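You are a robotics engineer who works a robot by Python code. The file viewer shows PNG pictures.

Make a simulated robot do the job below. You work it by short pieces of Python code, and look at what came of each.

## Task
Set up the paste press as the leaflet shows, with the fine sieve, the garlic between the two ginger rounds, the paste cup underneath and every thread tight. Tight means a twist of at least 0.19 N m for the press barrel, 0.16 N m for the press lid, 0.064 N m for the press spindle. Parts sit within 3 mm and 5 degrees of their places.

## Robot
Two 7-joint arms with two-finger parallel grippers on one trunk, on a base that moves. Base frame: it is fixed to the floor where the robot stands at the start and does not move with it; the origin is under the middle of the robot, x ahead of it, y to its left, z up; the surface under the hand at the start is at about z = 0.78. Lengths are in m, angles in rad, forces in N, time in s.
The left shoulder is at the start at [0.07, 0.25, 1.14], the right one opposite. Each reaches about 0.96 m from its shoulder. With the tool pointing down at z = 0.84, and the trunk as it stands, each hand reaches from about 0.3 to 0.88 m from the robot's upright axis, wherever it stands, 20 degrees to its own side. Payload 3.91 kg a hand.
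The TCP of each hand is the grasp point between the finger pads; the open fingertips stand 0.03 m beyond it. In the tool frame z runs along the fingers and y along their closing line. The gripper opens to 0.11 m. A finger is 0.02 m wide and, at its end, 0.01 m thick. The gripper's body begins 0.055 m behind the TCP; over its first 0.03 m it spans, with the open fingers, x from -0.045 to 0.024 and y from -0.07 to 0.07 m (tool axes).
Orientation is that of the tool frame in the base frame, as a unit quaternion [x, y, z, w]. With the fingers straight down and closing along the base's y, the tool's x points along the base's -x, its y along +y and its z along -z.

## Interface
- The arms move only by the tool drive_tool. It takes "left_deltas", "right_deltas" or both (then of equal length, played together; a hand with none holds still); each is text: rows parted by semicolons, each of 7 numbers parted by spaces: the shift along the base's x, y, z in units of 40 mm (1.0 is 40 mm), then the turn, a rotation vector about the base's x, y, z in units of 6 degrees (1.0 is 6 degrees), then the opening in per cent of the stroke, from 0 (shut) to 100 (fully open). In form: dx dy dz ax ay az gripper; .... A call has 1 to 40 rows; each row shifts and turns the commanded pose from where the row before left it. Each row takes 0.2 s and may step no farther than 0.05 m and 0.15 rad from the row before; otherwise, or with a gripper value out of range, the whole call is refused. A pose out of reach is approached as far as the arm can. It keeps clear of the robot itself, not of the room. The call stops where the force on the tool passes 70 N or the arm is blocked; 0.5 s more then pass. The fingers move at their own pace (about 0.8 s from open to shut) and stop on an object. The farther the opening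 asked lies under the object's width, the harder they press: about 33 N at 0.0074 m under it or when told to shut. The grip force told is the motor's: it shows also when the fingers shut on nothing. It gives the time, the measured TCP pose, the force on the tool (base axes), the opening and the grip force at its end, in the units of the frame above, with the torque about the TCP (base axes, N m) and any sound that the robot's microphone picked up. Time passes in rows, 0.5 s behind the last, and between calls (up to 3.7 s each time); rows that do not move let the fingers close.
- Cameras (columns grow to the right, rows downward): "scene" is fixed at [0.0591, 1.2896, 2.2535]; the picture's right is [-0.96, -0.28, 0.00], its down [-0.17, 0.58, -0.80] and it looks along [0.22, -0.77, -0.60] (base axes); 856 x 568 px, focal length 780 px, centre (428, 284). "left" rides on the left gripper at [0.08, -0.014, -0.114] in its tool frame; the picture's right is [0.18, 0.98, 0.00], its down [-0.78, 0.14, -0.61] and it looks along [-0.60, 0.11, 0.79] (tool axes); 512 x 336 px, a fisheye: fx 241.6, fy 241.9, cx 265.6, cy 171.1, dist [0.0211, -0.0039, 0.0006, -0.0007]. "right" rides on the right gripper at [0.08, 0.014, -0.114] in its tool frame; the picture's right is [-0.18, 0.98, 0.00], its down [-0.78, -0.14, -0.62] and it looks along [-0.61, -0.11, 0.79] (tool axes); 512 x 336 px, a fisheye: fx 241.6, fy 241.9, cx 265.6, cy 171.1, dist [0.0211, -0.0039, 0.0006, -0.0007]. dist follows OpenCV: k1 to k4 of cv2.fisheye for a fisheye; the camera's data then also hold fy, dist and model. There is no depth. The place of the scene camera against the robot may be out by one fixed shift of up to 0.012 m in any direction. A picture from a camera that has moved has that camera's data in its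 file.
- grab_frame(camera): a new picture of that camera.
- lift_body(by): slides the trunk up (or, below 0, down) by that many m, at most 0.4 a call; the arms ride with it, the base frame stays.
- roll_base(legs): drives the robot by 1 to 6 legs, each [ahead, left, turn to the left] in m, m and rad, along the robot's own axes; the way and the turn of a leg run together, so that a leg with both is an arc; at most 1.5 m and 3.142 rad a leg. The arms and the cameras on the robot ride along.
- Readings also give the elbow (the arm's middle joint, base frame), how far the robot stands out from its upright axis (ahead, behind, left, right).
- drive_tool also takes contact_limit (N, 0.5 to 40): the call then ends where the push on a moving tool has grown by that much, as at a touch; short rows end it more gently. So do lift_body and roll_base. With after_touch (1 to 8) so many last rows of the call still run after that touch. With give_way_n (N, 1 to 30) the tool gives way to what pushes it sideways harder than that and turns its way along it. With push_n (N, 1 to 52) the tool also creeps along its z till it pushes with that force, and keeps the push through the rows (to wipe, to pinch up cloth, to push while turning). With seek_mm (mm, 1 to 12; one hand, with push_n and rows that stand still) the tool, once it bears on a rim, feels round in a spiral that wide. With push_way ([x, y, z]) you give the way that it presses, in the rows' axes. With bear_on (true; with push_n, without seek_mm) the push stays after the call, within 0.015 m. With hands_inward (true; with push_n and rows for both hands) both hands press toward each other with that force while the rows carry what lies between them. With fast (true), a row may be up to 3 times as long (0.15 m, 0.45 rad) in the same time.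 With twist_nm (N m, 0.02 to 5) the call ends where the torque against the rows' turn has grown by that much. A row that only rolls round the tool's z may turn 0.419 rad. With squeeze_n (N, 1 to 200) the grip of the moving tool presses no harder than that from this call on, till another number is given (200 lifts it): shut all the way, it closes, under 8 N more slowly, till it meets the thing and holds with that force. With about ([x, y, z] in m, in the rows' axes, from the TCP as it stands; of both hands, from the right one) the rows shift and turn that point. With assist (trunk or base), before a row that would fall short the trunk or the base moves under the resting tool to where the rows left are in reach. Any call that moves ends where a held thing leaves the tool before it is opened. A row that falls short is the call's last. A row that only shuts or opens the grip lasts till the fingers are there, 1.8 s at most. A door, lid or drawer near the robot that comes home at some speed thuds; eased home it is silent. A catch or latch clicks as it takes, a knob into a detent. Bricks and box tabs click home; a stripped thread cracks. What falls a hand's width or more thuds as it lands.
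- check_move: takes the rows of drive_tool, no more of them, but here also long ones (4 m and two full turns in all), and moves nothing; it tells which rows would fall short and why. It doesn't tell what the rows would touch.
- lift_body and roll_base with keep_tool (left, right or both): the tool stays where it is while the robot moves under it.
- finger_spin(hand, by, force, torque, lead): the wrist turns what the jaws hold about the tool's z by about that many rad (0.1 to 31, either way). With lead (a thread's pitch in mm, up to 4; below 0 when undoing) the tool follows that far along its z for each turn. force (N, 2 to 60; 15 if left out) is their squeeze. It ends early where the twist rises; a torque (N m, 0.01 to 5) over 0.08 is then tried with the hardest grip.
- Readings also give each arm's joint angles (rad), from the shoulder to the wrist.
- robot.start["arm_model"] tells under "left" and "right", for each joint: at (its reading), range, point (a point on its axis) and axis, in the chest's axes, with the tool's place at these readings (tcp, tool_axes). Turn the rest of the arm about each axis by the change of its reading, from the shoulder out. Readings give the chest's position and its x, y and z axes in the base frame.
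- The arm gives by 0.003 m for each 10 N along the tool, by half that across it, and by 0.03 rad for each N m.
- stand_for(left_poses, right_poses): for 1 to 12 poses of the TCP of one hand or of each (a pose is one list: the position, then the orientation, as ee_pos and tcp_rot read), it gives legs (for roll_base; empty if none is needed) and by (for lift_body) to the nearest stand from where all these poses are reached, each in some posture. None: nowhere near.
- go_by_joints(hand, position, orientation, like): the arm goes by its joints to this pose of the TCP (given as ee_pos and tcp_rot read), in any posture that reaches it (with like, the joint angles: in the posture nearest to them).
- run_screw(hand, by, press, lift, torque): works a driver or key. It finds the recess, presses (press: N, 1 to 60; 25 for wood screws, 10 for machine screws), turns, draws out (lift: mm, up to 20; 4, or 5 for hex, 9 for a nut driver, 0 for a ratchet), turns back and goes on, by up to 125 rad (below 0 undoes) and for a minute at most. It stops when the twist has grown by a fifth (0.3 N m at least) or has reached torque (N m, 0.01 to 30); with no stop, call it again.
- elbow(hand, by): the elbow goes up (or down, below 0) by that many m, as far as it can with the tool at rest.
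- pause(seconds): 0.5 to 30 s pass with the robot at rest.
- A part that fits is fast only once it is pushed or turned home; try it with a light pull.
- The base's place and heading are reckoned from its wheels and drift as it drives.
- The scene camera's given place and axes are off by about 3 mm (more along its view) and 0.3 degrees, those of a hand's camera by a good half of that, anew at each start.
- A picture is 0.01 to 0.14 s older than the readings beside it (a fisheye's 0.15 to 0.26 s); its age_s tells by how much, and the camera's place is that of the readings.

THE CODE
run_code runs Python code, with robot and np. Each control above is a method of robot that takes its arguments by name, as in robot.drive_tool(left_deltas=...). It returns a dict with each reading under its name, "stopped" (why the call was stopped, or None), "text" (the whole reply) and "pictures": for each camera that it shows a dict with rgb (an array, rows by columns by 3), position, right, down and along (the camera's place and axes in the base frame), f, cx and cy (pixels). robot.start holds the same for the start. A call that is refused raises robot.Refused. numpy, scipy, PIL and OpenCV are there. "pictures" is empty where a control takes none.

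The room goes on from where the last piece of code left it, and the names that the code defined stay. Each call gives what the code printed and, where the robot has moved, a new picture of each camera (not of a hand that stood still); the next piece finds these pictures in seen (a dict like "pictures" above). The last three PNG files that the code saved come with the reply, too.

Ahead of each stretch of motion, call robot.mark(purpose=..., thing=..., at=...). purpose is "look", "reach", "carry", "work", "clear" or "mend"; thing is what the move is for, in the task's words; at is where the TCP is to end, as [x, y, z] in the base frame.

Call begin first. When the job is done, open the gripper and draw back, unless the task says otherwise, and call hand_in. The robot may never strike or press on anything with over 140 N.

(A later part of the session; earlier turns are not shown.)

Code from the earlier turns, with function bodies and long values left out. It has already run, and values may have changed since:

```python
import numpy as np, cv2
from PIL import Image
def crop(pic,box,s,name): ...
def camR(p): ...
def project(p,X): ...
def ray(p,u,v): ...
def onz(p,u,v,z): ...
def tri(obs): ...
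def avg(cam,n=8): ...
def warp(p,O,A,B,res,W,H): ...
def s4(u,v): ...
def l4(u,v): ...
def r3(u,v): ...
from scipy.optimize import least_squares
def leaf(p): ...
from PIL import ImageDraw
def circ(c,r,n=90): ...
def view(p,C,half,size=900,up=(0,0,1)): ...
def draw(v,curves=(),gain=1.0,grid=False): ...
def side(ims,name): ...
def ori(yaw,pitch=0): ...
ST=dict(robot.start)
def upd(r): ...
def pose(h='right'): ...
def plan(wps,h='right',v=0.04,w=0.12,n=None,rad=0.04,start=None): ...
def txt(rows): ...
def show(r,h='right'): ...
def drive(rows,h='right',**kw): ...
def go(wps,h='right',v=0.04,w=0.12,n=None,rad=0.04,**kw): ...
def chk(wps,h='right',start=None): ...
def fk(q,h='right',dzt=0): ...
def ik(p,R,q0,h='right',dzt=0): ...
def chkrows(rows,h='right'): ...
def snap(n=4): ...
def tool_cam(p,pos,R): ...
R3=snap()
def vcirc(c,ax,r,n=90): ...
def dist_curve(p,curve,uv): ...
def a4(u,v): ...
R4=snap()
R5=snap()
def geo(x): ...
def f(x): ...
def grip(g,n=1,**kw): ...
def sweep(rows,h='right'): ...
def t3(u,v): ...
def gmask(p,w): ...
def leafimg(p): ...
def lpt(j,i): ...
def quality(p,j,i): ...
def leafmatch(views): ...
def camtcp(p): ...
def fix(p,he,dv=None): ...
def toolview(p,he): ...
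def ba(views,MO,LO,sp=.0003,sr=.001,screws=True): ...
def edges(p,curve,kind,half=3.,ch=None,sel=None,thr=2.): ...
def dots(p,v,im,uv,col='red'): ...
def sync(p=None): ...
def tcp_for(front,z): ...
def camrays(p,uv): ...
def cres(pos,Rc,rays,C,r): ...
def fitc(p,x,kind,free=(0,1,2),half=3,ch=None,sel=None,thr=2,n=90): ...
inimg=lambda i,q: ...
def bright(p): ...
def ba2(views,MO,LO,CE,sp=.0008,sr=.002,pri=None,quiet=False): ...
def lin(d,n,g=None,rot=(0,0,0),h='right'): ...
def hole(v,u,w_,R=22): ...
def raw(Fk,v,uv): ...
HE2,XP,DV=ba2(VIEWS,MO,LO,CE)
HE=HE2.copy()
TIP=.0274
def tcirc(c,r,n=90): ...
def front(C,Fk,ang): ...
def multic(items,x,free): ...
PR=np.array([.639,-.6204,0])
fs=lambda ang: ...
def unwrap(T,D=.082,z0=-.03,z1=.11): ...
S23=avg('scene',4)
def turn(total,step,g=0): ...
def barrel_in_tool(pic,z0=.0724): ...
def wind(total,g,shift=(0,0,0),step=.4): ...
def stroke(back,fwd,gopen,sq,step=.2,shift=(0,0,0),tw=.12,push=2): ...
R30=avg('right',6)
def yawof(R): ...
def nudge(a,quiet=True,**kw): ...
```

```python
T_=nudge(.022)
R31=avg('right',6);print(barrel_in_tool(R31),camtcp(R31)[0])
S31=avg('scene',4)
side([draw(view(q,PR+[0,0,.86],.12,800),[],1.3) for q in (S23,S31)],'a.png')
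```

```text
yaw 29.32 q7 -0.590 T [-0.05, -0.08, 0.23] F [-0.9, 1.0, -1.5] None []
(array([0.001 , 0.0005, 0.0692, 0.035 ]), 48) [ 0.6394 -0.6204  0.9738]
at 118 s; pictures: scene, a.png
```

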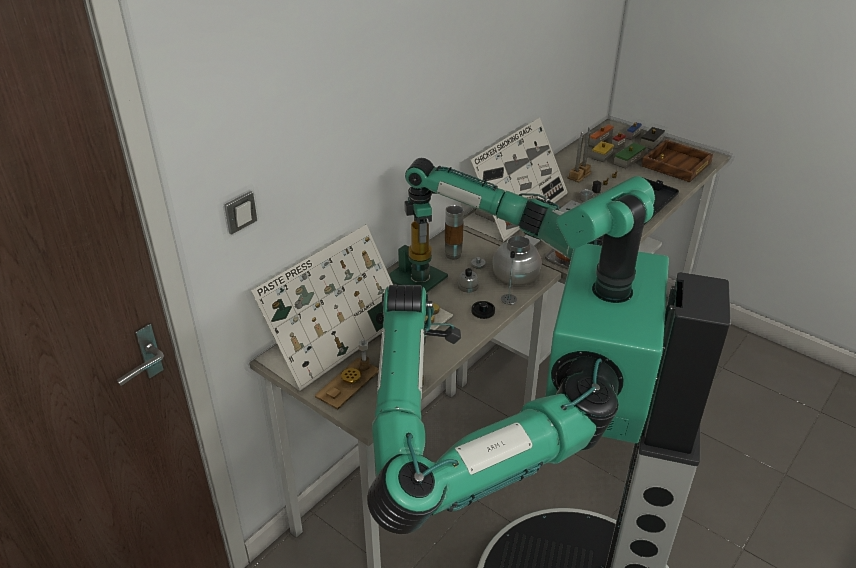

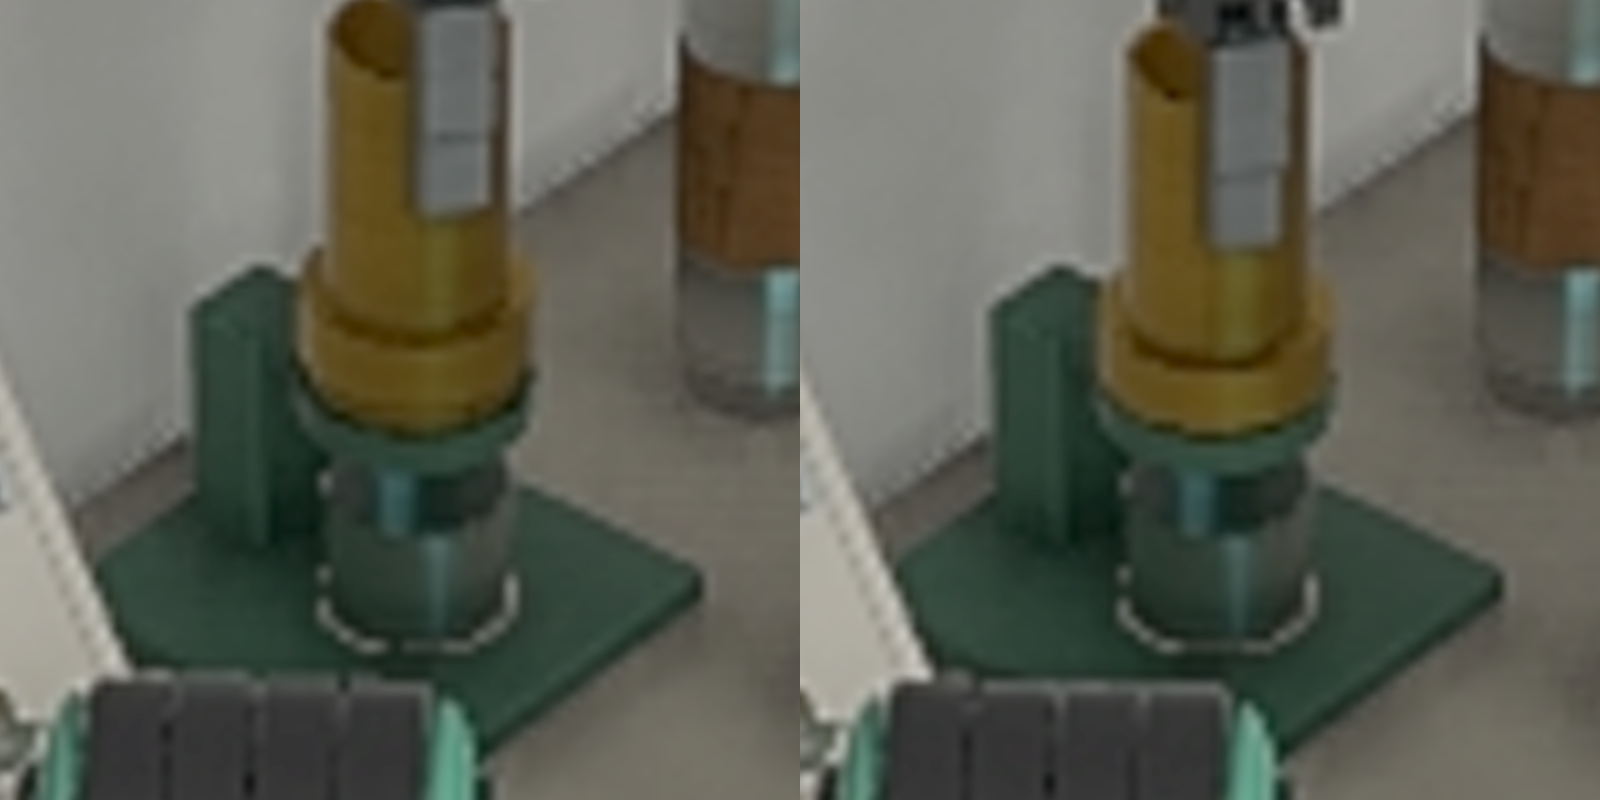

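```python
p,R=pose();AXT=np.array([.640,-.621,0])
robot.mark(purpose='clear',thing='press barrel',at=[.64,-.621,1.04])
r=drive(np.r_[lin([0,0,0],1,68),plan([(p+[0,0,.065],None,68)],v=.03,start=(p,R,68))])
R32=avg('right',6);F32=fix(R32,HE);print(camtcp(R32)[0])
G1=np.array([.5538,-.4695,.8045]);RY=ori(90)
robot.mark(purpose='reach',thing='ginger round',at=[.554,-.47,.828])
rows=plan([([.57,-.495,1.04],ori(75),58),(G1+[0,0,.13],RY,52),(G1+[0,0,.06],RY,52)],rad=.04)
chkrows(rows);r=drive(rows)
R33=avg('right',6);F33=fix(R33,HE);t,R=camtcp(R33);print(t)
xi,Ei=fitc(F32,[.639,-.621,.992,.0243],1,(0,1,3),4,ch=(1,1,1),sel=inimg,thr=2);print(xi,len(Ei))
v=view(F32,[.639,-.621,.98],.05,800);im1=draw(v,[circ(xi[:3],.027)],1.4);dots(F32,v,im1,Ei,'cyan')
xg,Eg=fitc(F33,[*G1,.018],-1,(0,1,3),4,ch=(1,1,-1),thr=2);print(xg,len(Eg))
v=view(F33,G1+[0,.02,0],.06,800);im2=draw(v,[],1.2);dots(F33,v,im2,Eg,'red');side([im1,im2],'a.png')
```

```text
t 120.1 stop: None | pos [ 0.6398 -0.621   1.0411] yaw 29.0 z [-0.0024  0.0014 -1.    ] F [-0.3, 0.0, 0.3] T [-0.03, 0.0, 0.0] w 0.0752 gf 0.0 q [1.091, 0.981, -0.639, 1.107, 1.08, -1.89, -0.583]
  > right joints allow a turn about the tool's z of: [3.665, -2.443]
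[ 0.6387 -0.6215  1.0405]
every row is in reach
t 123.3 stop: None | pos [ 0.5531 -0.4681  0.8637] yaw 89.8 z [-0.0014  0.0014 -1.    ] F [0.0, -0.5, -0.2] T [0.0, -0.01, -0.01] w 0.0575 gf 0.0 q [0.705, 1.107, -0.841, 1.649, 1.216, -1.52, -1.152]
  > right joints allow a turn about the tool's z of: [4.538, -1.745]
[ 0.5527 -0.4691  0.8637]
[ 0.6387 -0.6207  0.992   0.0244] 76
[ 0.5545 -0.4704  0.8045  0.0177] 53
at 123 s; pictures: scene, right, a.png
```

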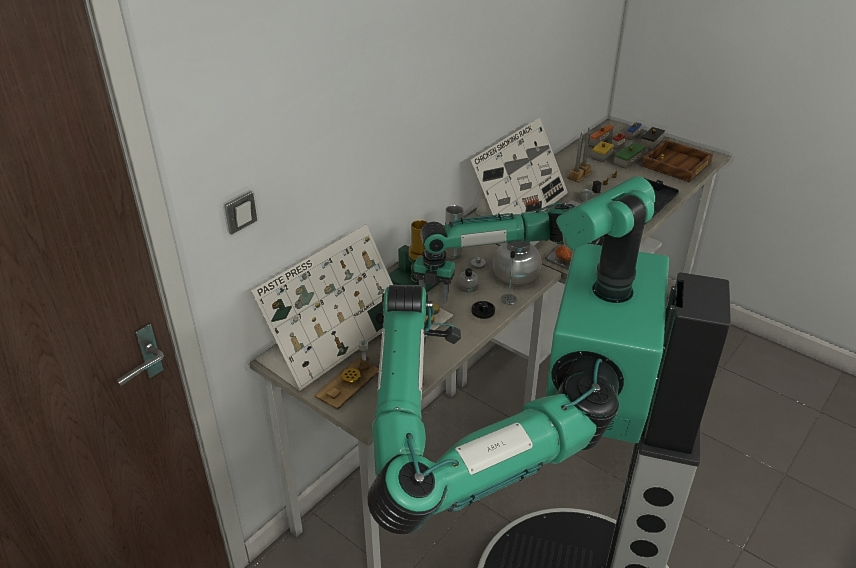

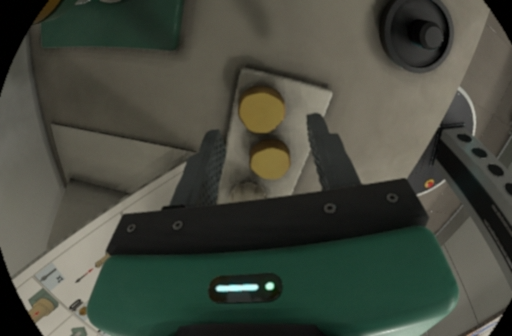

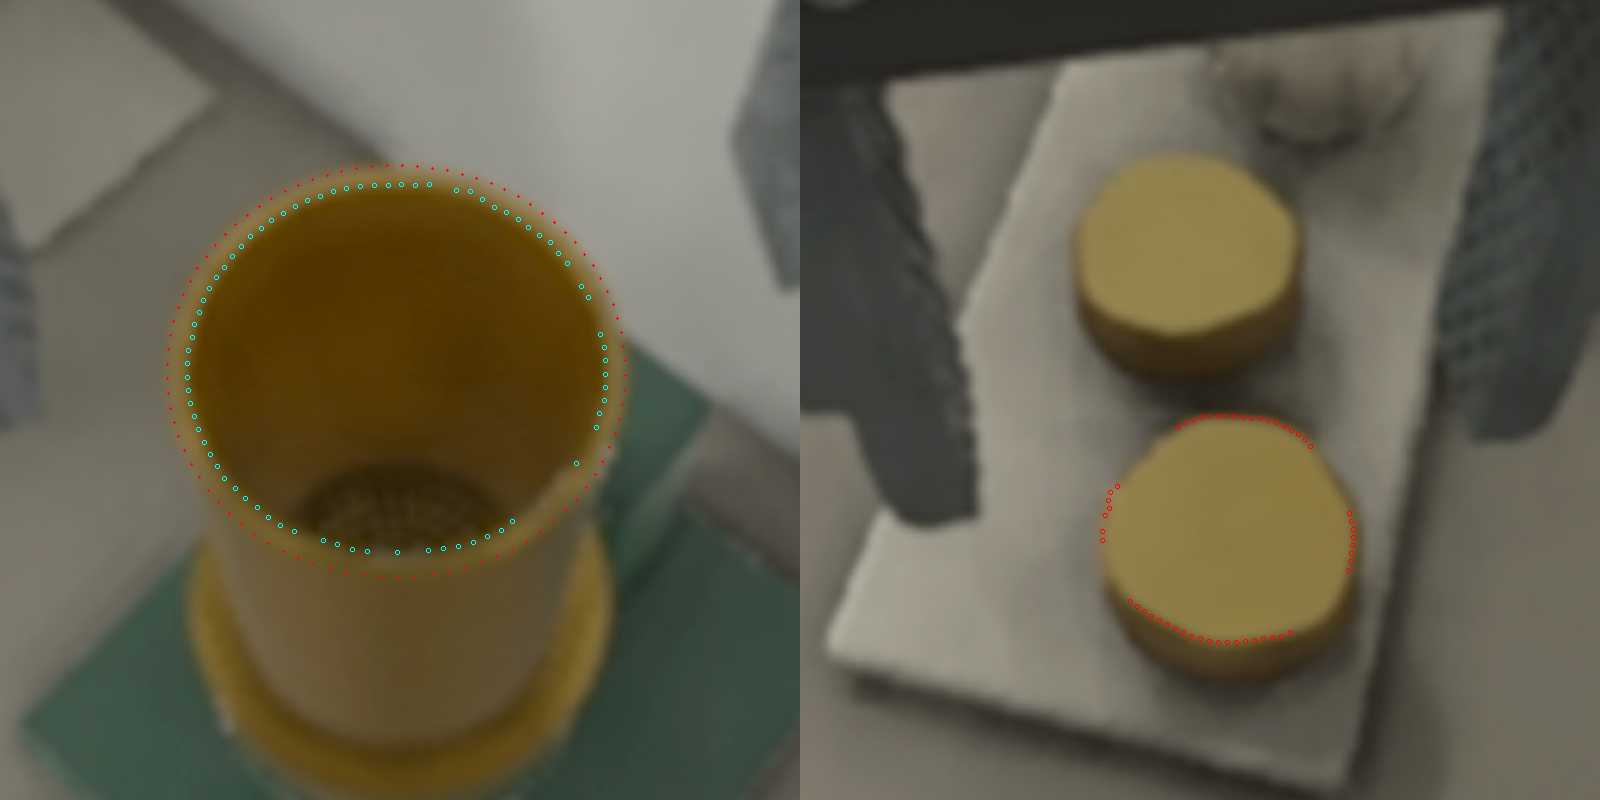

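```python
TC=np.array([.0008,.0005,0])
def to_tool(pic,X,ztool):
    """world shift that brings world point X (as seen in pic) to TC at tool depth ztool"""
    t,R=camtcp(pic);return np.asarray(X)-(t+R.apply(TC+[0,0,ztool]))
d=to_tool(R33,xg[:3],TIP-.007);print(d)
p,R=pose()
r=drive(plan([(p+d*[1,1,.4],None,52),(p+d,None,47)],v=.013,rad=.008))
r=grip(0,squeeze_n=9)
R34=avg('right',6);T=toolview(R34,HE)
xg,Eg=fitc(T,[0,0,.0204,.0177],-1,(0,1,2),4,ch=(1,1,-1),thr=2);print(xg,len(Eg))
vt=view(T,[0,0,.024],.04,700,up=(0,0,-1));im=draw(vt,[circ(TC+[0,0,.0204],.018)],1.3);im.save('a.png')
```

```text
[ 0.0023 -0.0005 -0.0388]
t 125.6 stop: None | pos [ 0.5553 -0.4697  0.8264] yaw 89.8 z [ 0.0014  0.0042 -1.    ] F [-0.5, 0.6, -0.9] T [-0.05, -0.03, -0.01] w 0.0524 gf 0.1 q [0.665, 1.073, -0.859, 1.593, 1.182, -1.454, -1.173]
  > right joints allow a turn about the tool's z of: [4.712, -1.745]
t 127.2 stop: None | pos [ 0.5566 -0.4706  0.8261] yaw 89.8 z [-0.0014 -0.0014 -1.    ] F [0.1, 0.0, -0.1] T [0.01, 0.0, 0.01] w 0.0359 gf 5.6 q [0.668, 1.068, -0.86, 1.592, 1.175, -1.459, -1.171]
  > right joints allow a turn about the tool's z of: [4.712, -1.745]
[-0.0009  0.      0.0209  0.0177] 56
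at 127 s; pictures: scene, right, a.png
```

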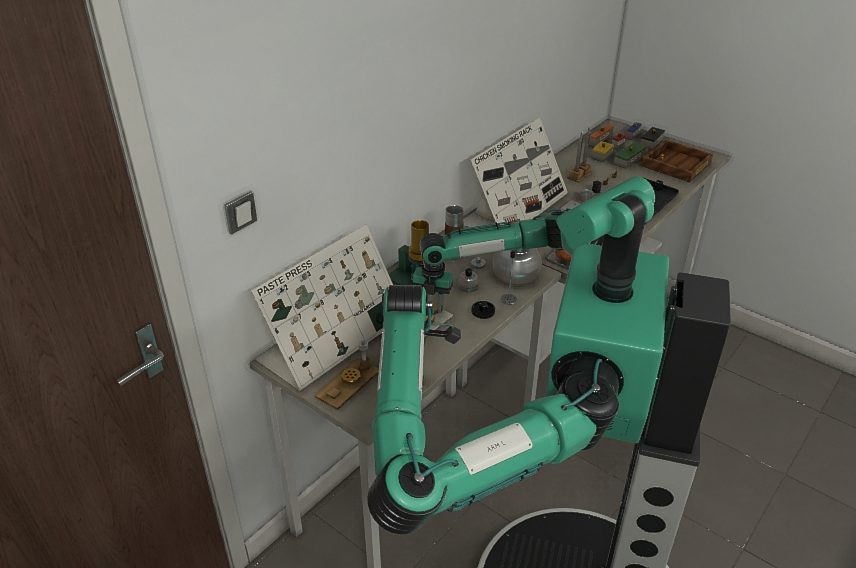

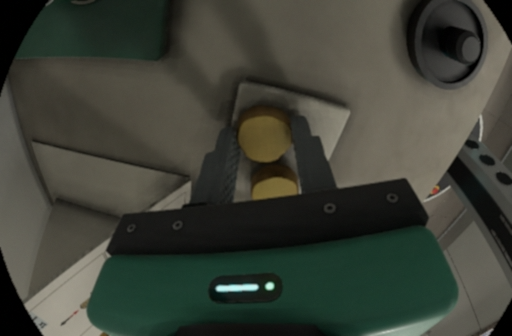

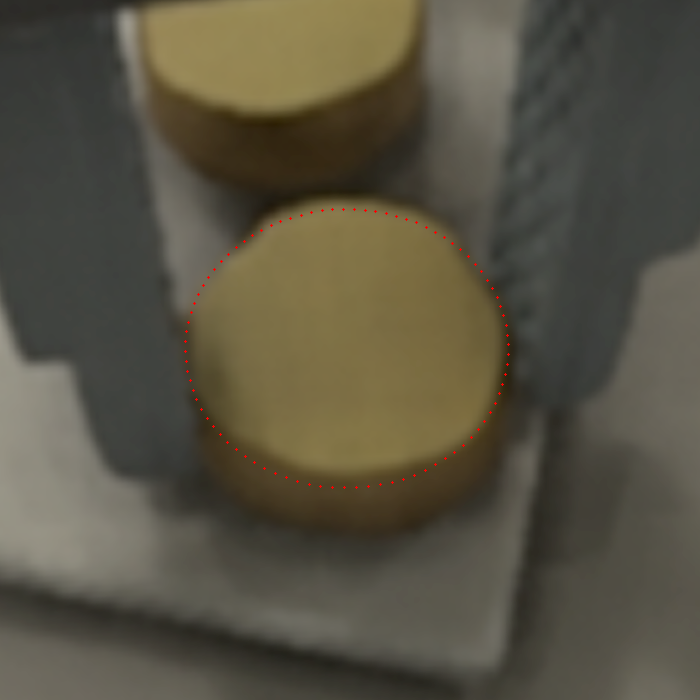

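```python
MOUTH=np.array([.6393,-.6208,.992])
def carry_to_mouth(zh=1.046,Rq=None,zt=1.06):
    p,R=pose();Rq=Rq or R;u=(p-MOUTH)[:2];u/=np.linalg.norm(u)
    return plan([(np.r_[p[:2],p[2]+.07],None,0),(np.r_[MOUTH[:2]+u*.10,zt],Rq,0),(np.r_[MOUTH[:2],zt-.002],Rq,0),(np.r_[MOUTH[:2],zh],Rq,0)],rad=.04)
def see_mouth(pic,ang=120):
    Fk=fix(pic,HE)
    xi,Ei=fitc(Fk,[*MOUTH,.0244],1,(0,1),3,ch=(1,1,1),sel=front(MOUTH,Fk,ang),thr=2)
    xo,Eo=fitc(Fk,[xi[0],xi[1],.9046,.035],-1,(0,1),3,ch=(1,0,-1),sel=front(MOUTH,Fk,100),thr=2)
    return Fk,xi,Ei,xo,Eo
robot.mark(purpose='carry',thing='ginger round',at=[.639,-.621,1.022])
rows=carry_to_mouth();chkrows(rows);r=drive(rows)
R35=avg('right',6);Fk,xi,Ei,xo,Eo=see_mouth(R35,80);t,R=camtcp(R35)
T=toolview(R35,HE);xg,Eg=fitc(T,[0,0,.0204,.0177],-1,(0,1,2),4,ch=(1,1,-1),thr=2);print(xg,len(Eg))
print(xi,len(Ei),xo,len(Eo),'ginger',t+R.apply(xg[:3]),t)
v=view(Fk,MOUTH,.05,900);im=draw(v,[circ(xi[:3],.027),circ(xi[:3],.0244)],1.4);dots(Fk,v,im,Ei,'white');dots(Fk,v,im,Eo,'white');im.save('a.png')
```

```text
every row is in reach
t 129.9 stop: None | pos [ 0.6389 -0.6194  1.0449] yaw 89.8 z [-0.0014 -0.0014 -1.    ] F [-0.9, 0.7, -0.1] T [0.01, 0.0, 0.0] w 0.0359 gf 5.3 q [1.162, 1.025, -0.791, 1.115, 1.183, -1.843, -1.613]
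  > right joints allow a turn about the tool's z of: [4.712, -1.396]
[-0.0015  0.0001  0.0222  0.0177] 55
[ 0.639  -0.6205  0.992   0.0244] 28 [ 0.6395 -0.6214  0.9046  0.035 ] 49 ginger [ 0.6385 -0.6174  1.0235] [ 0.6386 -0.6189  1.0456]
at 130 s; pictures: scene, right, a.png
```

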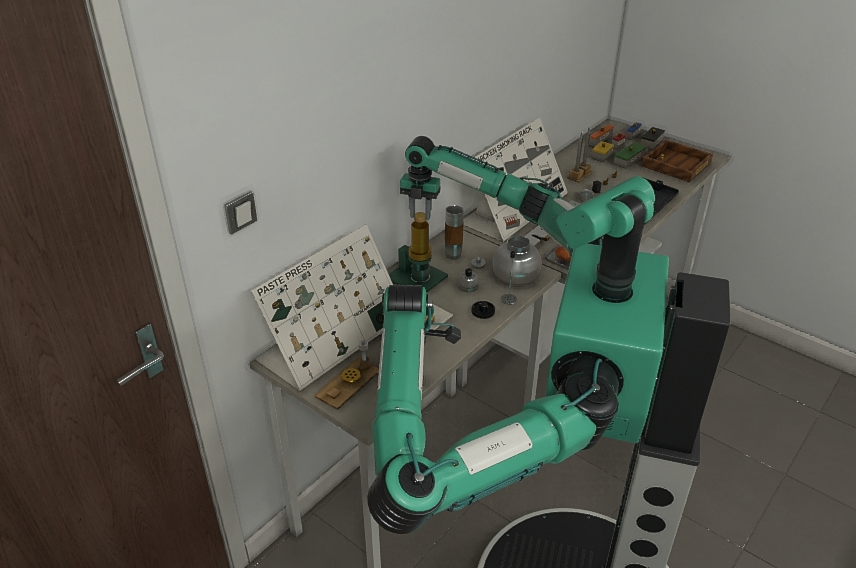

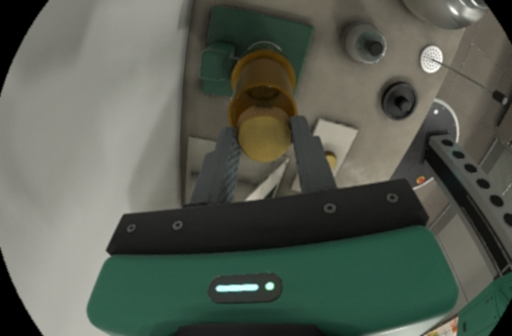

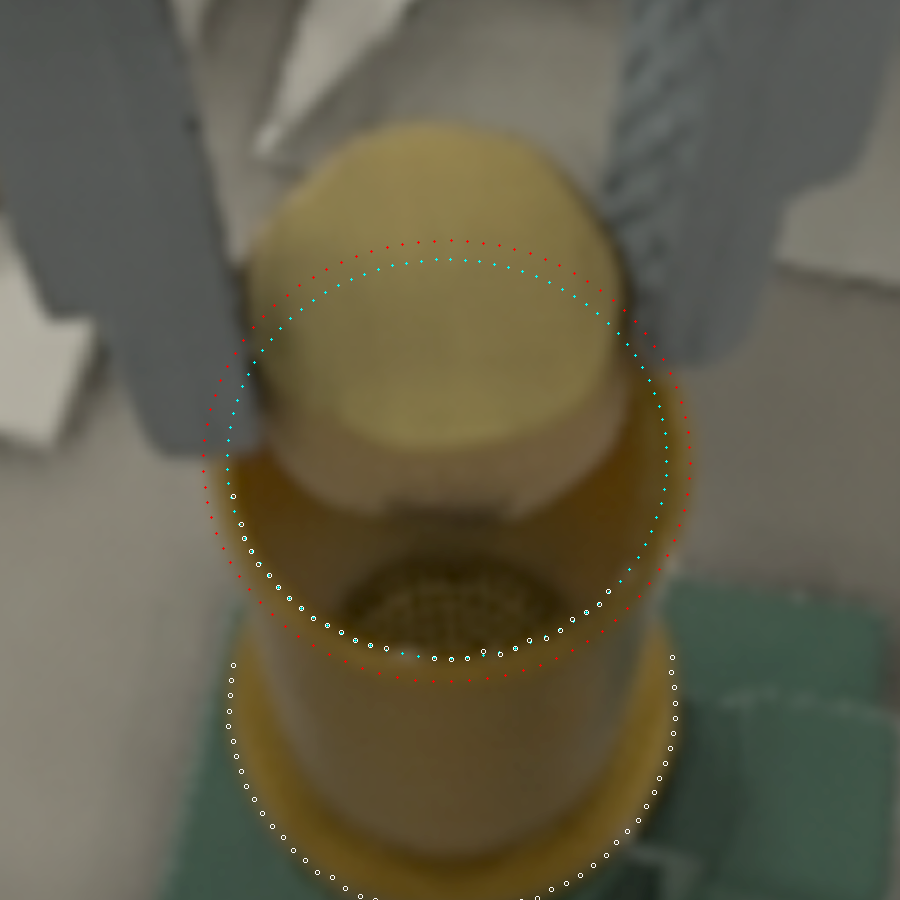

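```python
def lower_release(d,gopen):
    p,R=pose();d=np.array(d)
    r=drive(np.r_[plan([(p+d*[1,1,.35],None,0),(p+d,None,0)],v=.008,rad=.005),lin([0,0,0],1),lin([0,0,0],1,gopen)]);return r
r=lower_release([.0007,-.0030,-.0238],46)
GAR=np.array([.586,-.371,.80])
p,R=pose();robot.mark(purpose='reach',thing='garlic',at=[.586,-.371,.825])
u=(GAR-MOUTH)[:2];u/=np.linalg.norm(u)
look=np.r_[MOUTH[:2]+u*.052,1.058]
r=drive(plan([(p+[0,0,.02],None,50),(look,None,54)],v=.025,rad=.015))
def inside(pic,name='a.png',z=.915):
    Fk=fix(pic,HE);v=view(Fk,[*MOUTH[:2],z],.045,900,up=(0,1,0));a=v['rgb'].astype(float)
    im=draw(v,[circ([*MOUTH[:2],z],.0244),circ([*MOUTH[:2],z],.018)],1.9);im.save(name);return Fk,v
R36=avg('right',8);inside(R36)
```

```text
t 131.7 stop: None | pos [ 0.6394 -0.623   1.0215] yaw 89.8 z [ 0.0014  0.0014 -1.    ] F [0.2, -0.6, 0.4] T [0.0, 0.02, 0.0] w 0.0508 gf 0.0 q [1.124, 1.021, -0.791, 1.101, 1.182, -1.798, -1.623]
  > right joints allow a turn about the tool's z of: [4.712, -1.396]
  > heard: thud
t 133.2 stop: None | pos [ 0.6285 -0.5704  1.0569] yaw 89.8 z [ 0.0014 -0.0014 -1.    ] F [0.7, 0.0, -0.5] T [0.01, 0.0, 0.01] w 0.0593 gf 0.0 q [1.138, 1.044, -0.789, 1.288, 1.237, -1.88, -1.461]
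  > right joints allow a turn about the tool's z of: [4.538, -1.571]
at 133 s; pictures: scene, right, a.png
```

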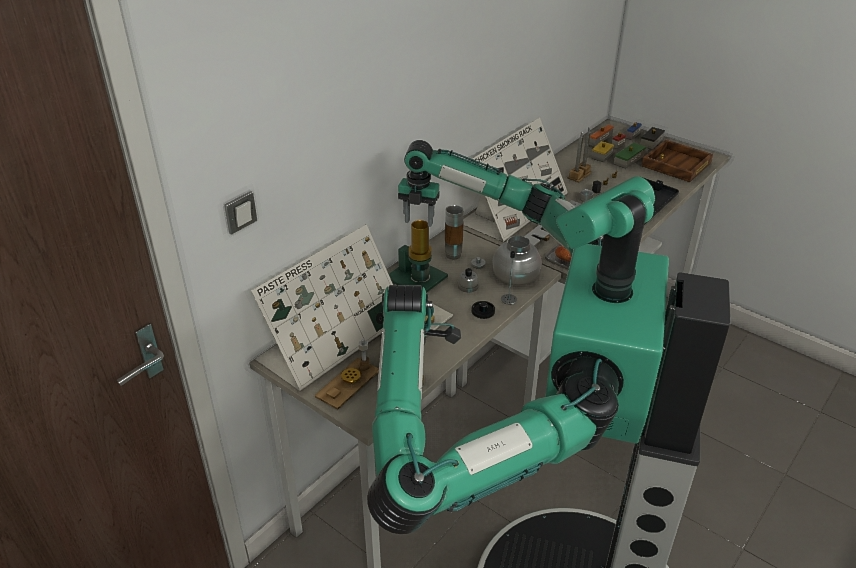

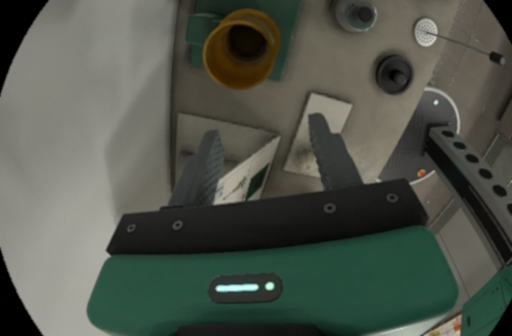

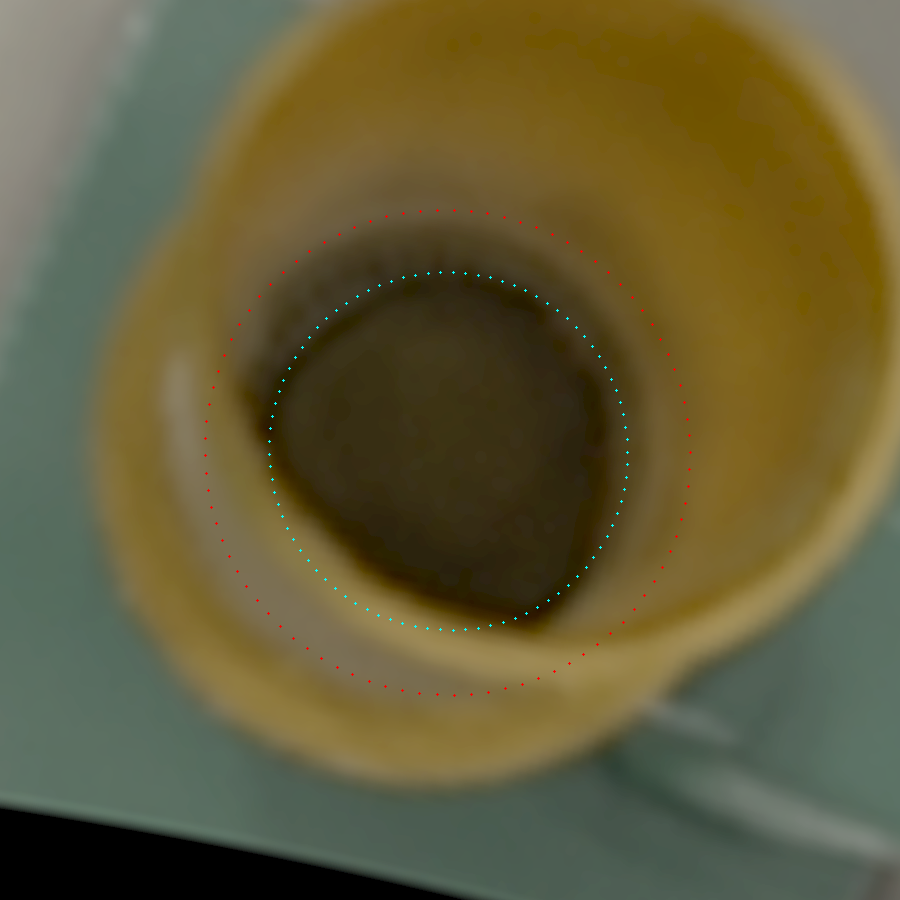

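```python
rows=plan([([.59,-.41,1.04],RY,54),([.586,-.371,.96],RY,54),([.586,-.371,.868],RY,54)],rad=.05)
chkrows(rows);r=drive(rows)
R37=avg('right',6);F37=fix(R37,HE);print(camtcp(R37)[0])
def sph(p,C,r):
    d=np.asarray(C)-p['position'];return vcirc(C,d,r)
ims=[]
for q in(F37,fix(R4,HE,DV['R4']),fix(R3,HE,DV['R3']),fix(R5,HE,DV['R5'])):
    v=view(q,[.586,-.371,.803],.03,450);ims.append(draw(v,[sph(q,[.586,-.371,.803],.018)],1.3))
side(ims,'a.png')
```

```text
every row is in reach
t 135.8 stop: None | pos [ 0.5862 -0.3706  0.8683] yaw 89.8 z [ 0.0014 -0.0014 -1.    ] F [-0.4, 0.2, 0.0] T [0.01, 0.01, 0.0] w 0.0593 gf 0.1 q [0.852, 0.937, -0.974, 1.66, 1.168, -1.587, -0.972]
  > right joints allow a turn about the tool's z of: [4.189, -2.094]
[ 0.5865 -0.3698  0.8666]
at 136 s; pictures: scene, right, a.png
```

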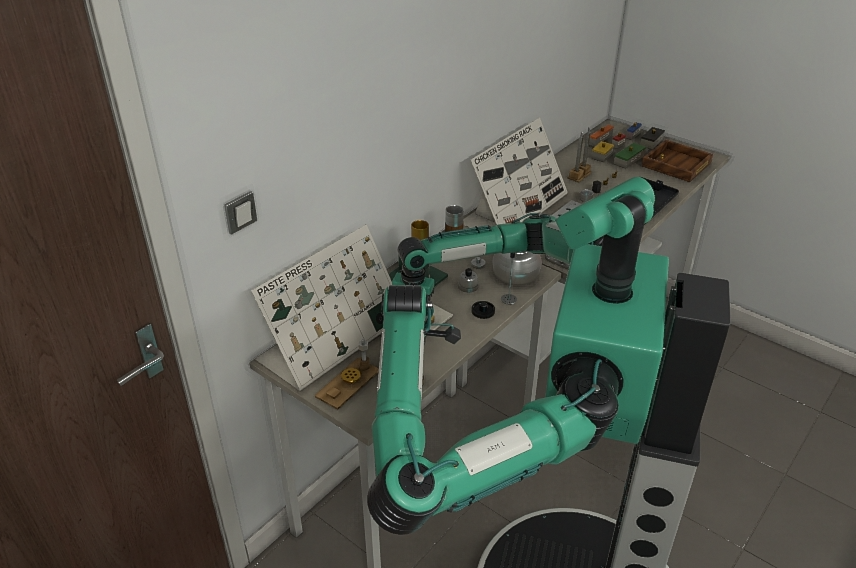

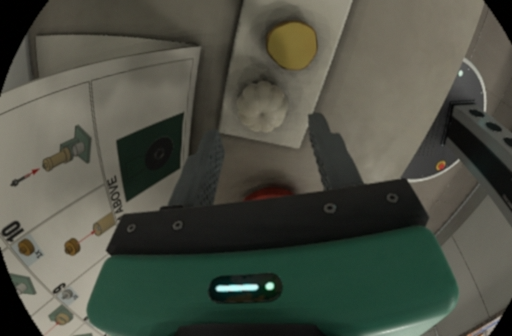

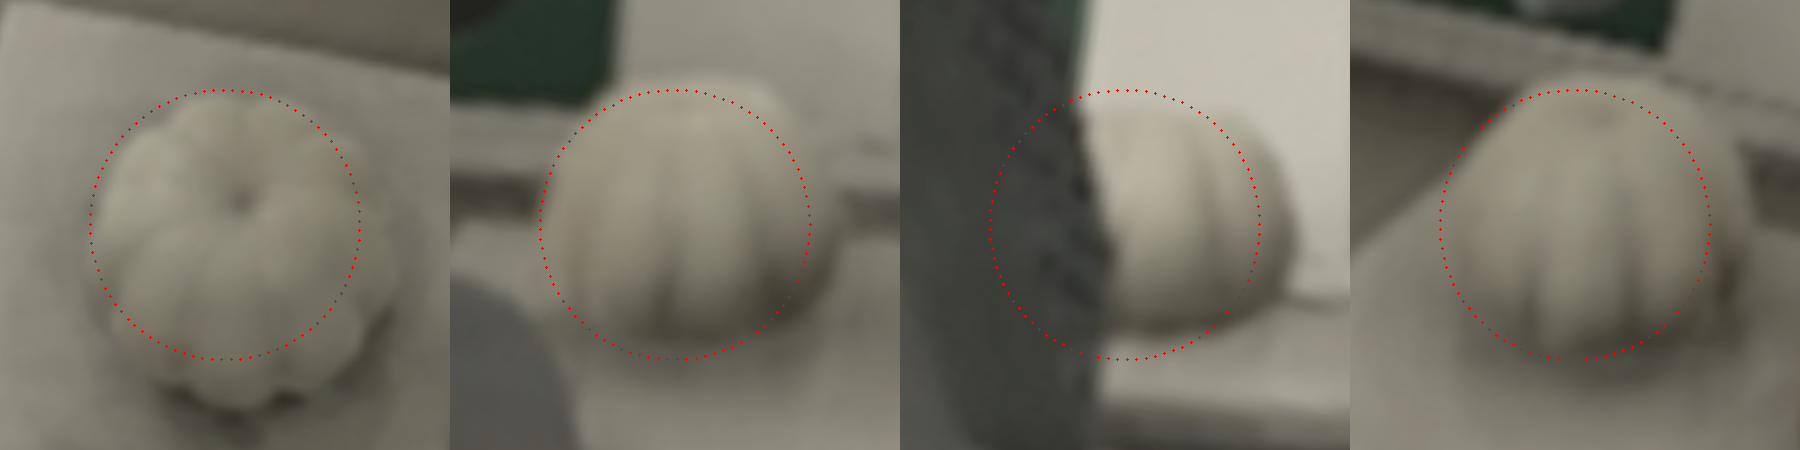

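```python
v=view(F37,[.586,-.371,.803],.03,450)
a1=onz(v,243,197,.817);a2=onz(v,246,254,.801);print(a1,a2)
gc=np.r_[(a1[:2]+a2[:2])/2,.797]
d=to_tool(R37,gc,TIP);print(d)
p,R=pose()
r=drive(plan([(p+d*[1,1,.35],None,54),(p+d,None,51)],v=.013,rad=.008))
r=grip(0,squeeze_n=11)
R38=avg('right',6);T=toolview(R38,HE)
vt=view(T,[0,0,.02],.04,700,up=(0,0,-1));im=draw(vt,[circ(TC+[0,0,.0234],.02),circ(TC+[0,0,.0074],.002)],1.3);im.save('a.png')
```

```text
[ 0.5877 -0.3738  0.817 ] [ 0.5881 -0.3749  0.801 ]
[ 0.0018 -0.0038 -0.0422]
t 137.3 stop: None | pos [ 0.5871 -0.3729  0.8265] yaw 89.8 z [ 0.0071  0.0042 -1.    ] F [0.2, -0.6, 0.5] T [0.01, -0.01, -0.01] w 0.0567 gf 0.1 q [0.803, 0.918, -0.99, 1.606, 1.131, -1.51, -1.002]
  > right joints allow a turn about the tool's z of: [4.538, -1.92]
t 139.0 stop: None | pos [ 0.5876 -0.3733  0.8262] yaw 89.7 z [-0.0014  0.0042 -1.    ] F [0.1, 0.3, -0.2] T [0.0, 0.02, -0.01] w 0.0396 gf 9.5 q [0.805, 0.915, -0.99, 1.599, 1.134, -1.513, -1.007]
  > right joints allow a turn about the tool's z of: [4.538, -1.92]
at 139 s; pictures: scene, right, a.png
```

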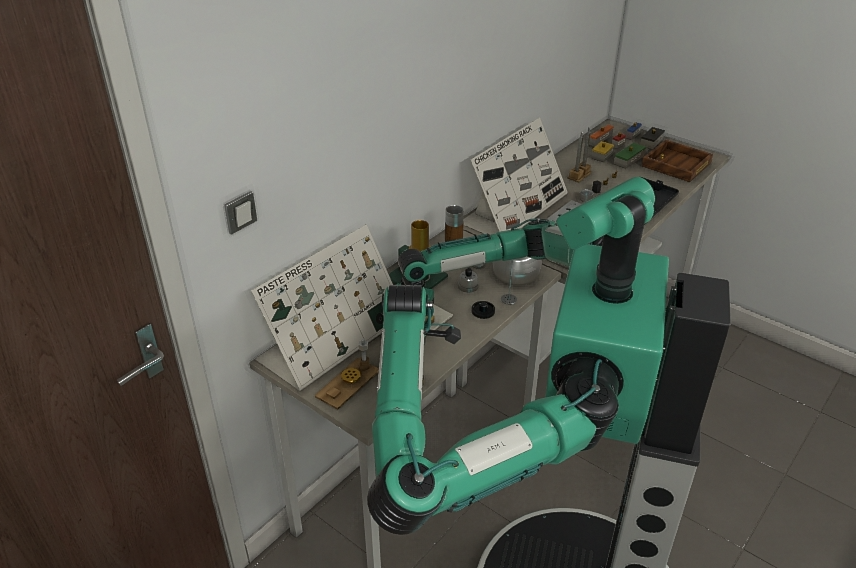

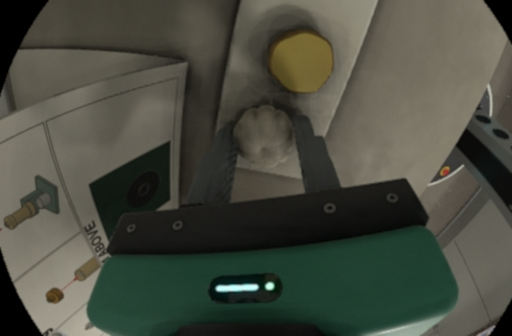

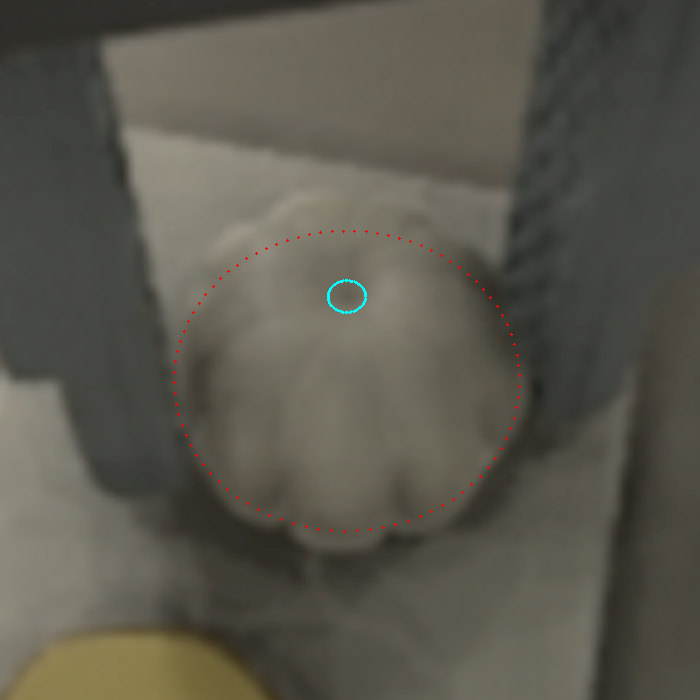

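```python
robot.mark(purpose='carry',thing='garlic',at=[.639,-.621,1.022])
rows=carry_to_mouth();chkrows(rows);r=drive(rows)
R39=avg('right',6);Fk,xi,Ei,xo,Eo=see_mouth(R39,70);t,R=camtcp(R39)
gw=t+R.apply(TC+[0,0,.0234]);print(xi,len(Ei),xo,len(Eo),'garlic',gw,t)
v=view(Fk,MOUTH+[0,0,.01],.05,900);im=draw(v,[circ(xi[:3],.027),circ(gw,.02),circ(gw+[0,0,.016],.002)],1.4);dots(Fk,v,im,Ei,'white');dots(Fk,v,im,Eo,'white');im.save('a.png')
```

```text
every row is in reach
t 142.1 stop: None | pos [ 0.6401 -0.6225  1.0469] yaw 89.8 z [-0.0014  0.0071 -1.    ] F [0.7, 0.4, -0.7] T [0.0, 0.02, 0.01] w 0.0396 gf 9.9 q [1.21, 1.037, -0.867, 1.098, 1.229, -1.824, -1.614]
  > right joints allow a turn about the tool's z of: [4.712, -1.396]
[ 0.6401 -0.6222  0.992   0.0244] 25 [ 0.6406 -0.6233  0.9046  0.035 ] 47 garlic [ 0.6397 -0.6236  1.0227] [ 0.6403 -0.6229  1.0461]
at 142 s; pictures: scene, right, a.png
```

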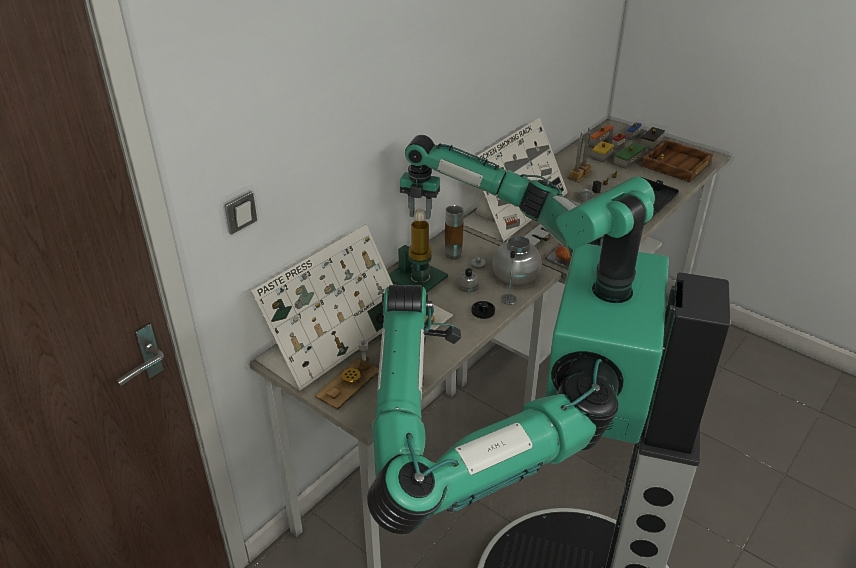

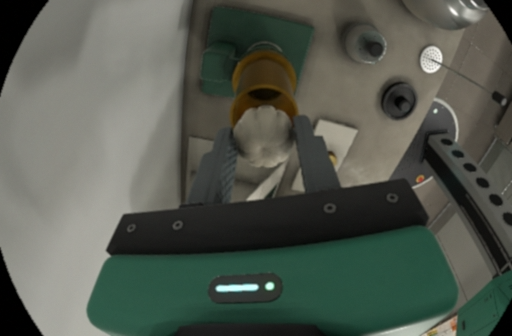

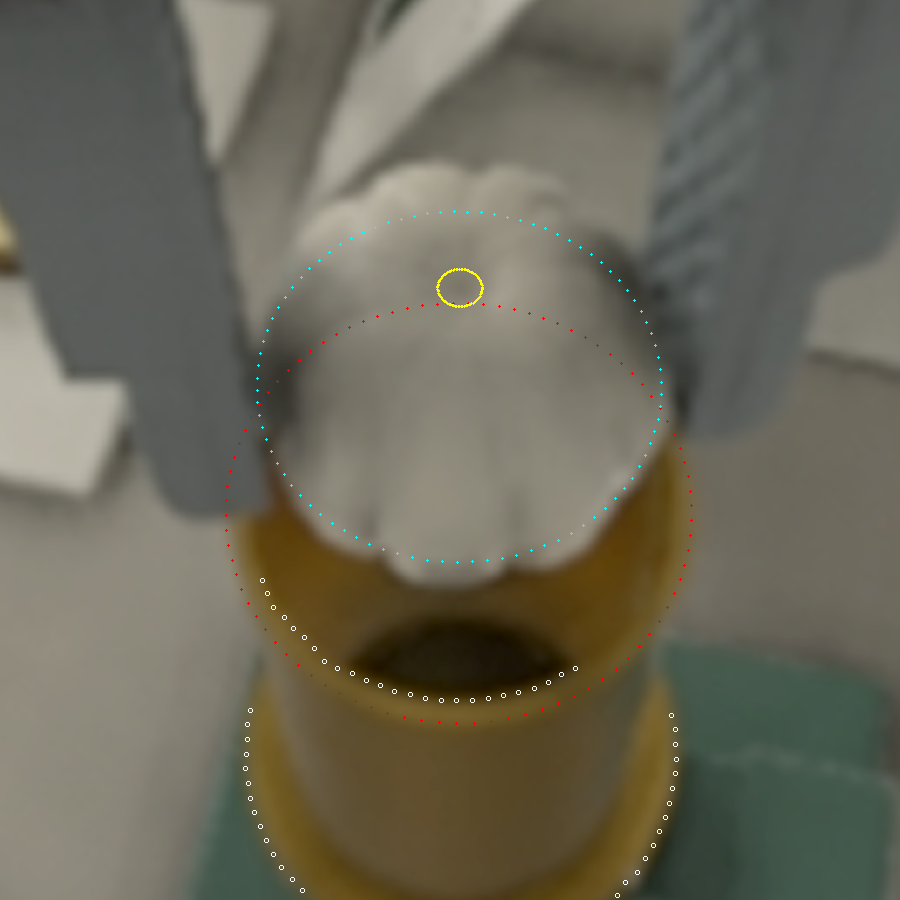

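```python
r=lower_release([.0005,.0012,-.0245],50)
G2=np.array([.5546,-.4192,.8045])
p,R=pose();robot.mark(purpose='reach',thing='ginger round',at=[.555,-.419,.825])
u=(G2-MOUTH)[:2];u/=np.linalg.norm(u)
look=np.r_[MOUTH[:2]+u*.052,1.058]
r=drive(plan([(p+[0,0,.02],None,52),(look,None,52)],v=.025,rad=.015))
R40=avg('right',8);inside(R40,z=.935)
```

```text
t 144.0 stop: None | pos [ 0.6416 -0.6215  1.0211] yaw 89.8 z [-0.0014  0.0071 -1.    ] F [0.2, 0.9, 0.2] T [-0.01, -0.01, 0.0] w 0.0546 gf 0.1 q [1.164, 1.037, -0.866, 1.1, 1.23, -1.78, -1.611]
  > right joints allow a turn about the tool's z of: [4.712, -1.396]
t 145.5 stop: None | pos [ 0.6181 -0.5728  1.0592] yaw 89.8 z [ 0.0057  0.0028 -1.    ] F [0.5, 0.0, -0.3] T [-0.01, -0.01, -0.03] w 0.0566 gf 0.0 q [1.159, 1.089, -0.848, 1.325, 1.297, -1.852, -1.44]
  > right joints allow a turn about the tool's z of: [4.538, -1.571]
at 146 s; pictures: scene, right, a.png
```

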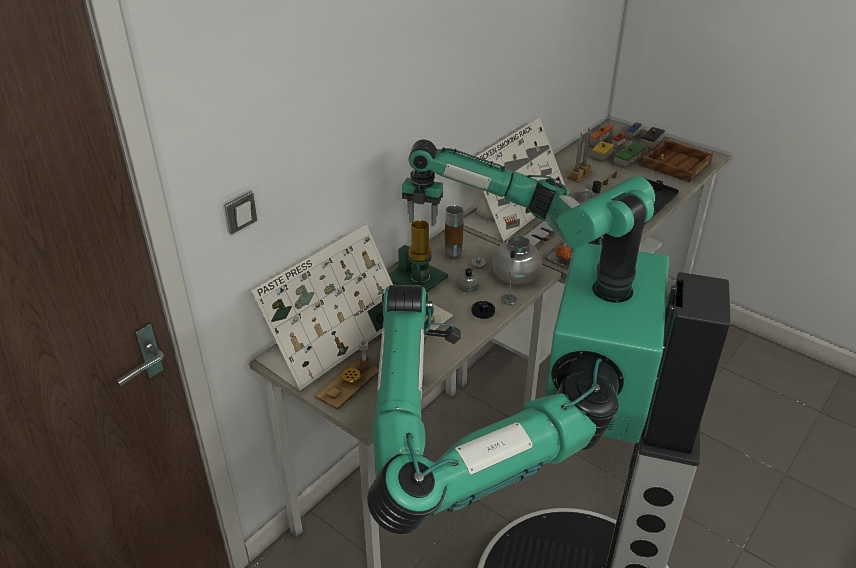

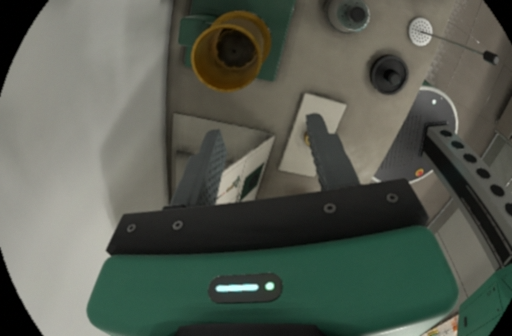

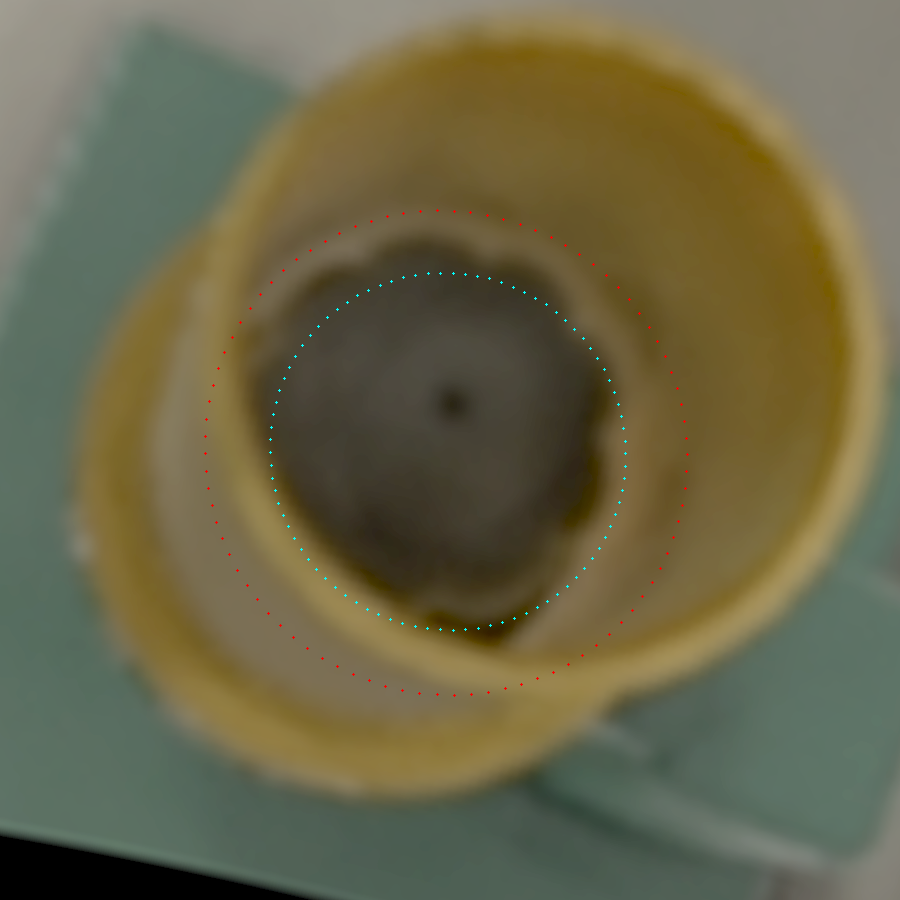

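```python
def mouthfit(pic):
    Fk=fix(pic,HE);xi,Ei=fitc(Fk,[*MOUTH,.0244],1,(0,1,2),3,ch=(1,1,1),sel=inimg,thr=2)
    xo,Eo=fitc(Fk,[xi[0],xi[1],xi[2]-.0874,.035],-1,(0,1),3,ch=(1,0,-1),sel=lambda i,q:inimg(i,q) and front(MOUTH,Fk,80)(i,q),thr=2);return Fk,xi,xo
Fk,xi,xo=mouthfit(R40);print(xi,xo)
v=view(Fk,[*MOUTH[:2],.935],.045,900,up=(0,1,0))
for z in(.938,.942,.946): print(z,onz(v,453,402,z+xi[2]-.992)-xi[:3])
pts=np.array([(250,360),(300,285),(350,262),(420,238),(530,262),(590,325),(612,390),(606,480),(580,530),(500,600)],float)
for z in(.925,.93):
    o=least_squares(lambda y:dist_curve(v,circ([y[0],y[1],z+xi[2]-.992],y[2]),pts),[*MOUTH[:2],.02]);print(z,o.x[:2]-xi[:2],o.x[2])
Fk,xi,xo=mouthfit(R36);print(xi,xo)
v=view(Fk,[*MOUTH[:2],.915],.045,900,up=(0,1,0))
pts=np.array([(268,420),(300,350),(370,300),(440,275),(510,290),(575,345),(605,420),(600,500),(570,590)],float)
o=least_squares(lambda y:dist_curve(v,circ([y[0],y[1],.912+xi[2]-.992],.018),pts),MOUTH[:2]);print(o.x-xi[:2],np.round(o.fun))
```

```text
[ 0.6379 -0.6199  0.9918  0.0244] [ 0.6377 -0.6202  0.9044  0.035 ]
0.938 [ 0.0012  0.0035 -0.054 ]
0.942 [ 0.0006  0.0029 -0.05  ]
0.946 [-0.0001  0.0023 -0.046 ]
0.925 [0.0012 0.0034] 0.019633694928668777
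0.93 [0.0004 0.0027] 0.019239126990061056
[ 0.6384 -0.6188  0.9934  0.0244] [ 0.6385 -0.6188  0.906   0.035 ]
[-0.     -0.0026] [ -4.  -3.  -6.   6.   6.   1.  -6. -11.   7.]
at 146 s; pictures: none, as the robot has not moved
```

```python
def ortho(pic,C,z,half=.03,size=750,dv=None):
    Fk=fix(pic,HE,dv);return warp(Fk,[C[0]-half,C[1]+half,z],[1,0,0],[0,-1,0],2*half/size,size,size)
def ring(im,rs,half=.03,c=(0,0),col='red'):
    d=ImageDraw.Draw(im);s=im.width/(2*half)
    for r_ in rs:
        for t_ in np.linspace(0,2*np.pi,72):
            x=(half+c[0]+r_*np.cos(t_))*s;y=(half-c[1]-r_*np.sin(t_))*s;d.ellipse([x-1,y-1,x+1,y+1],fill=col)
    return im
def stretch(a,lo,hi): return Image.fromarray(np.clip((a.astype(float)-lo)/(hi-lo)*255,0,255).astype(np.uint8))
_,xi36,_=mouthfit(R36);_,xi40,_=mouthfit(R40)
a=ortho(R36,xi36,xi36[2]-.080,size=600);b=ortho(R33,[.5545,-.4704],.8045,size=600);c=ortho(R40,xi40,xi40[2]-.063,size=600)
side([ring(stretch(a,0,70),[.0005,.018,.0244]),ring(stretch(b,30,170),[.0005,.018]),ring(stretch(c,0,70),[.0005,.02,.0244])],'a.png')
```

```text
at 146 s; pictures: a.png
```

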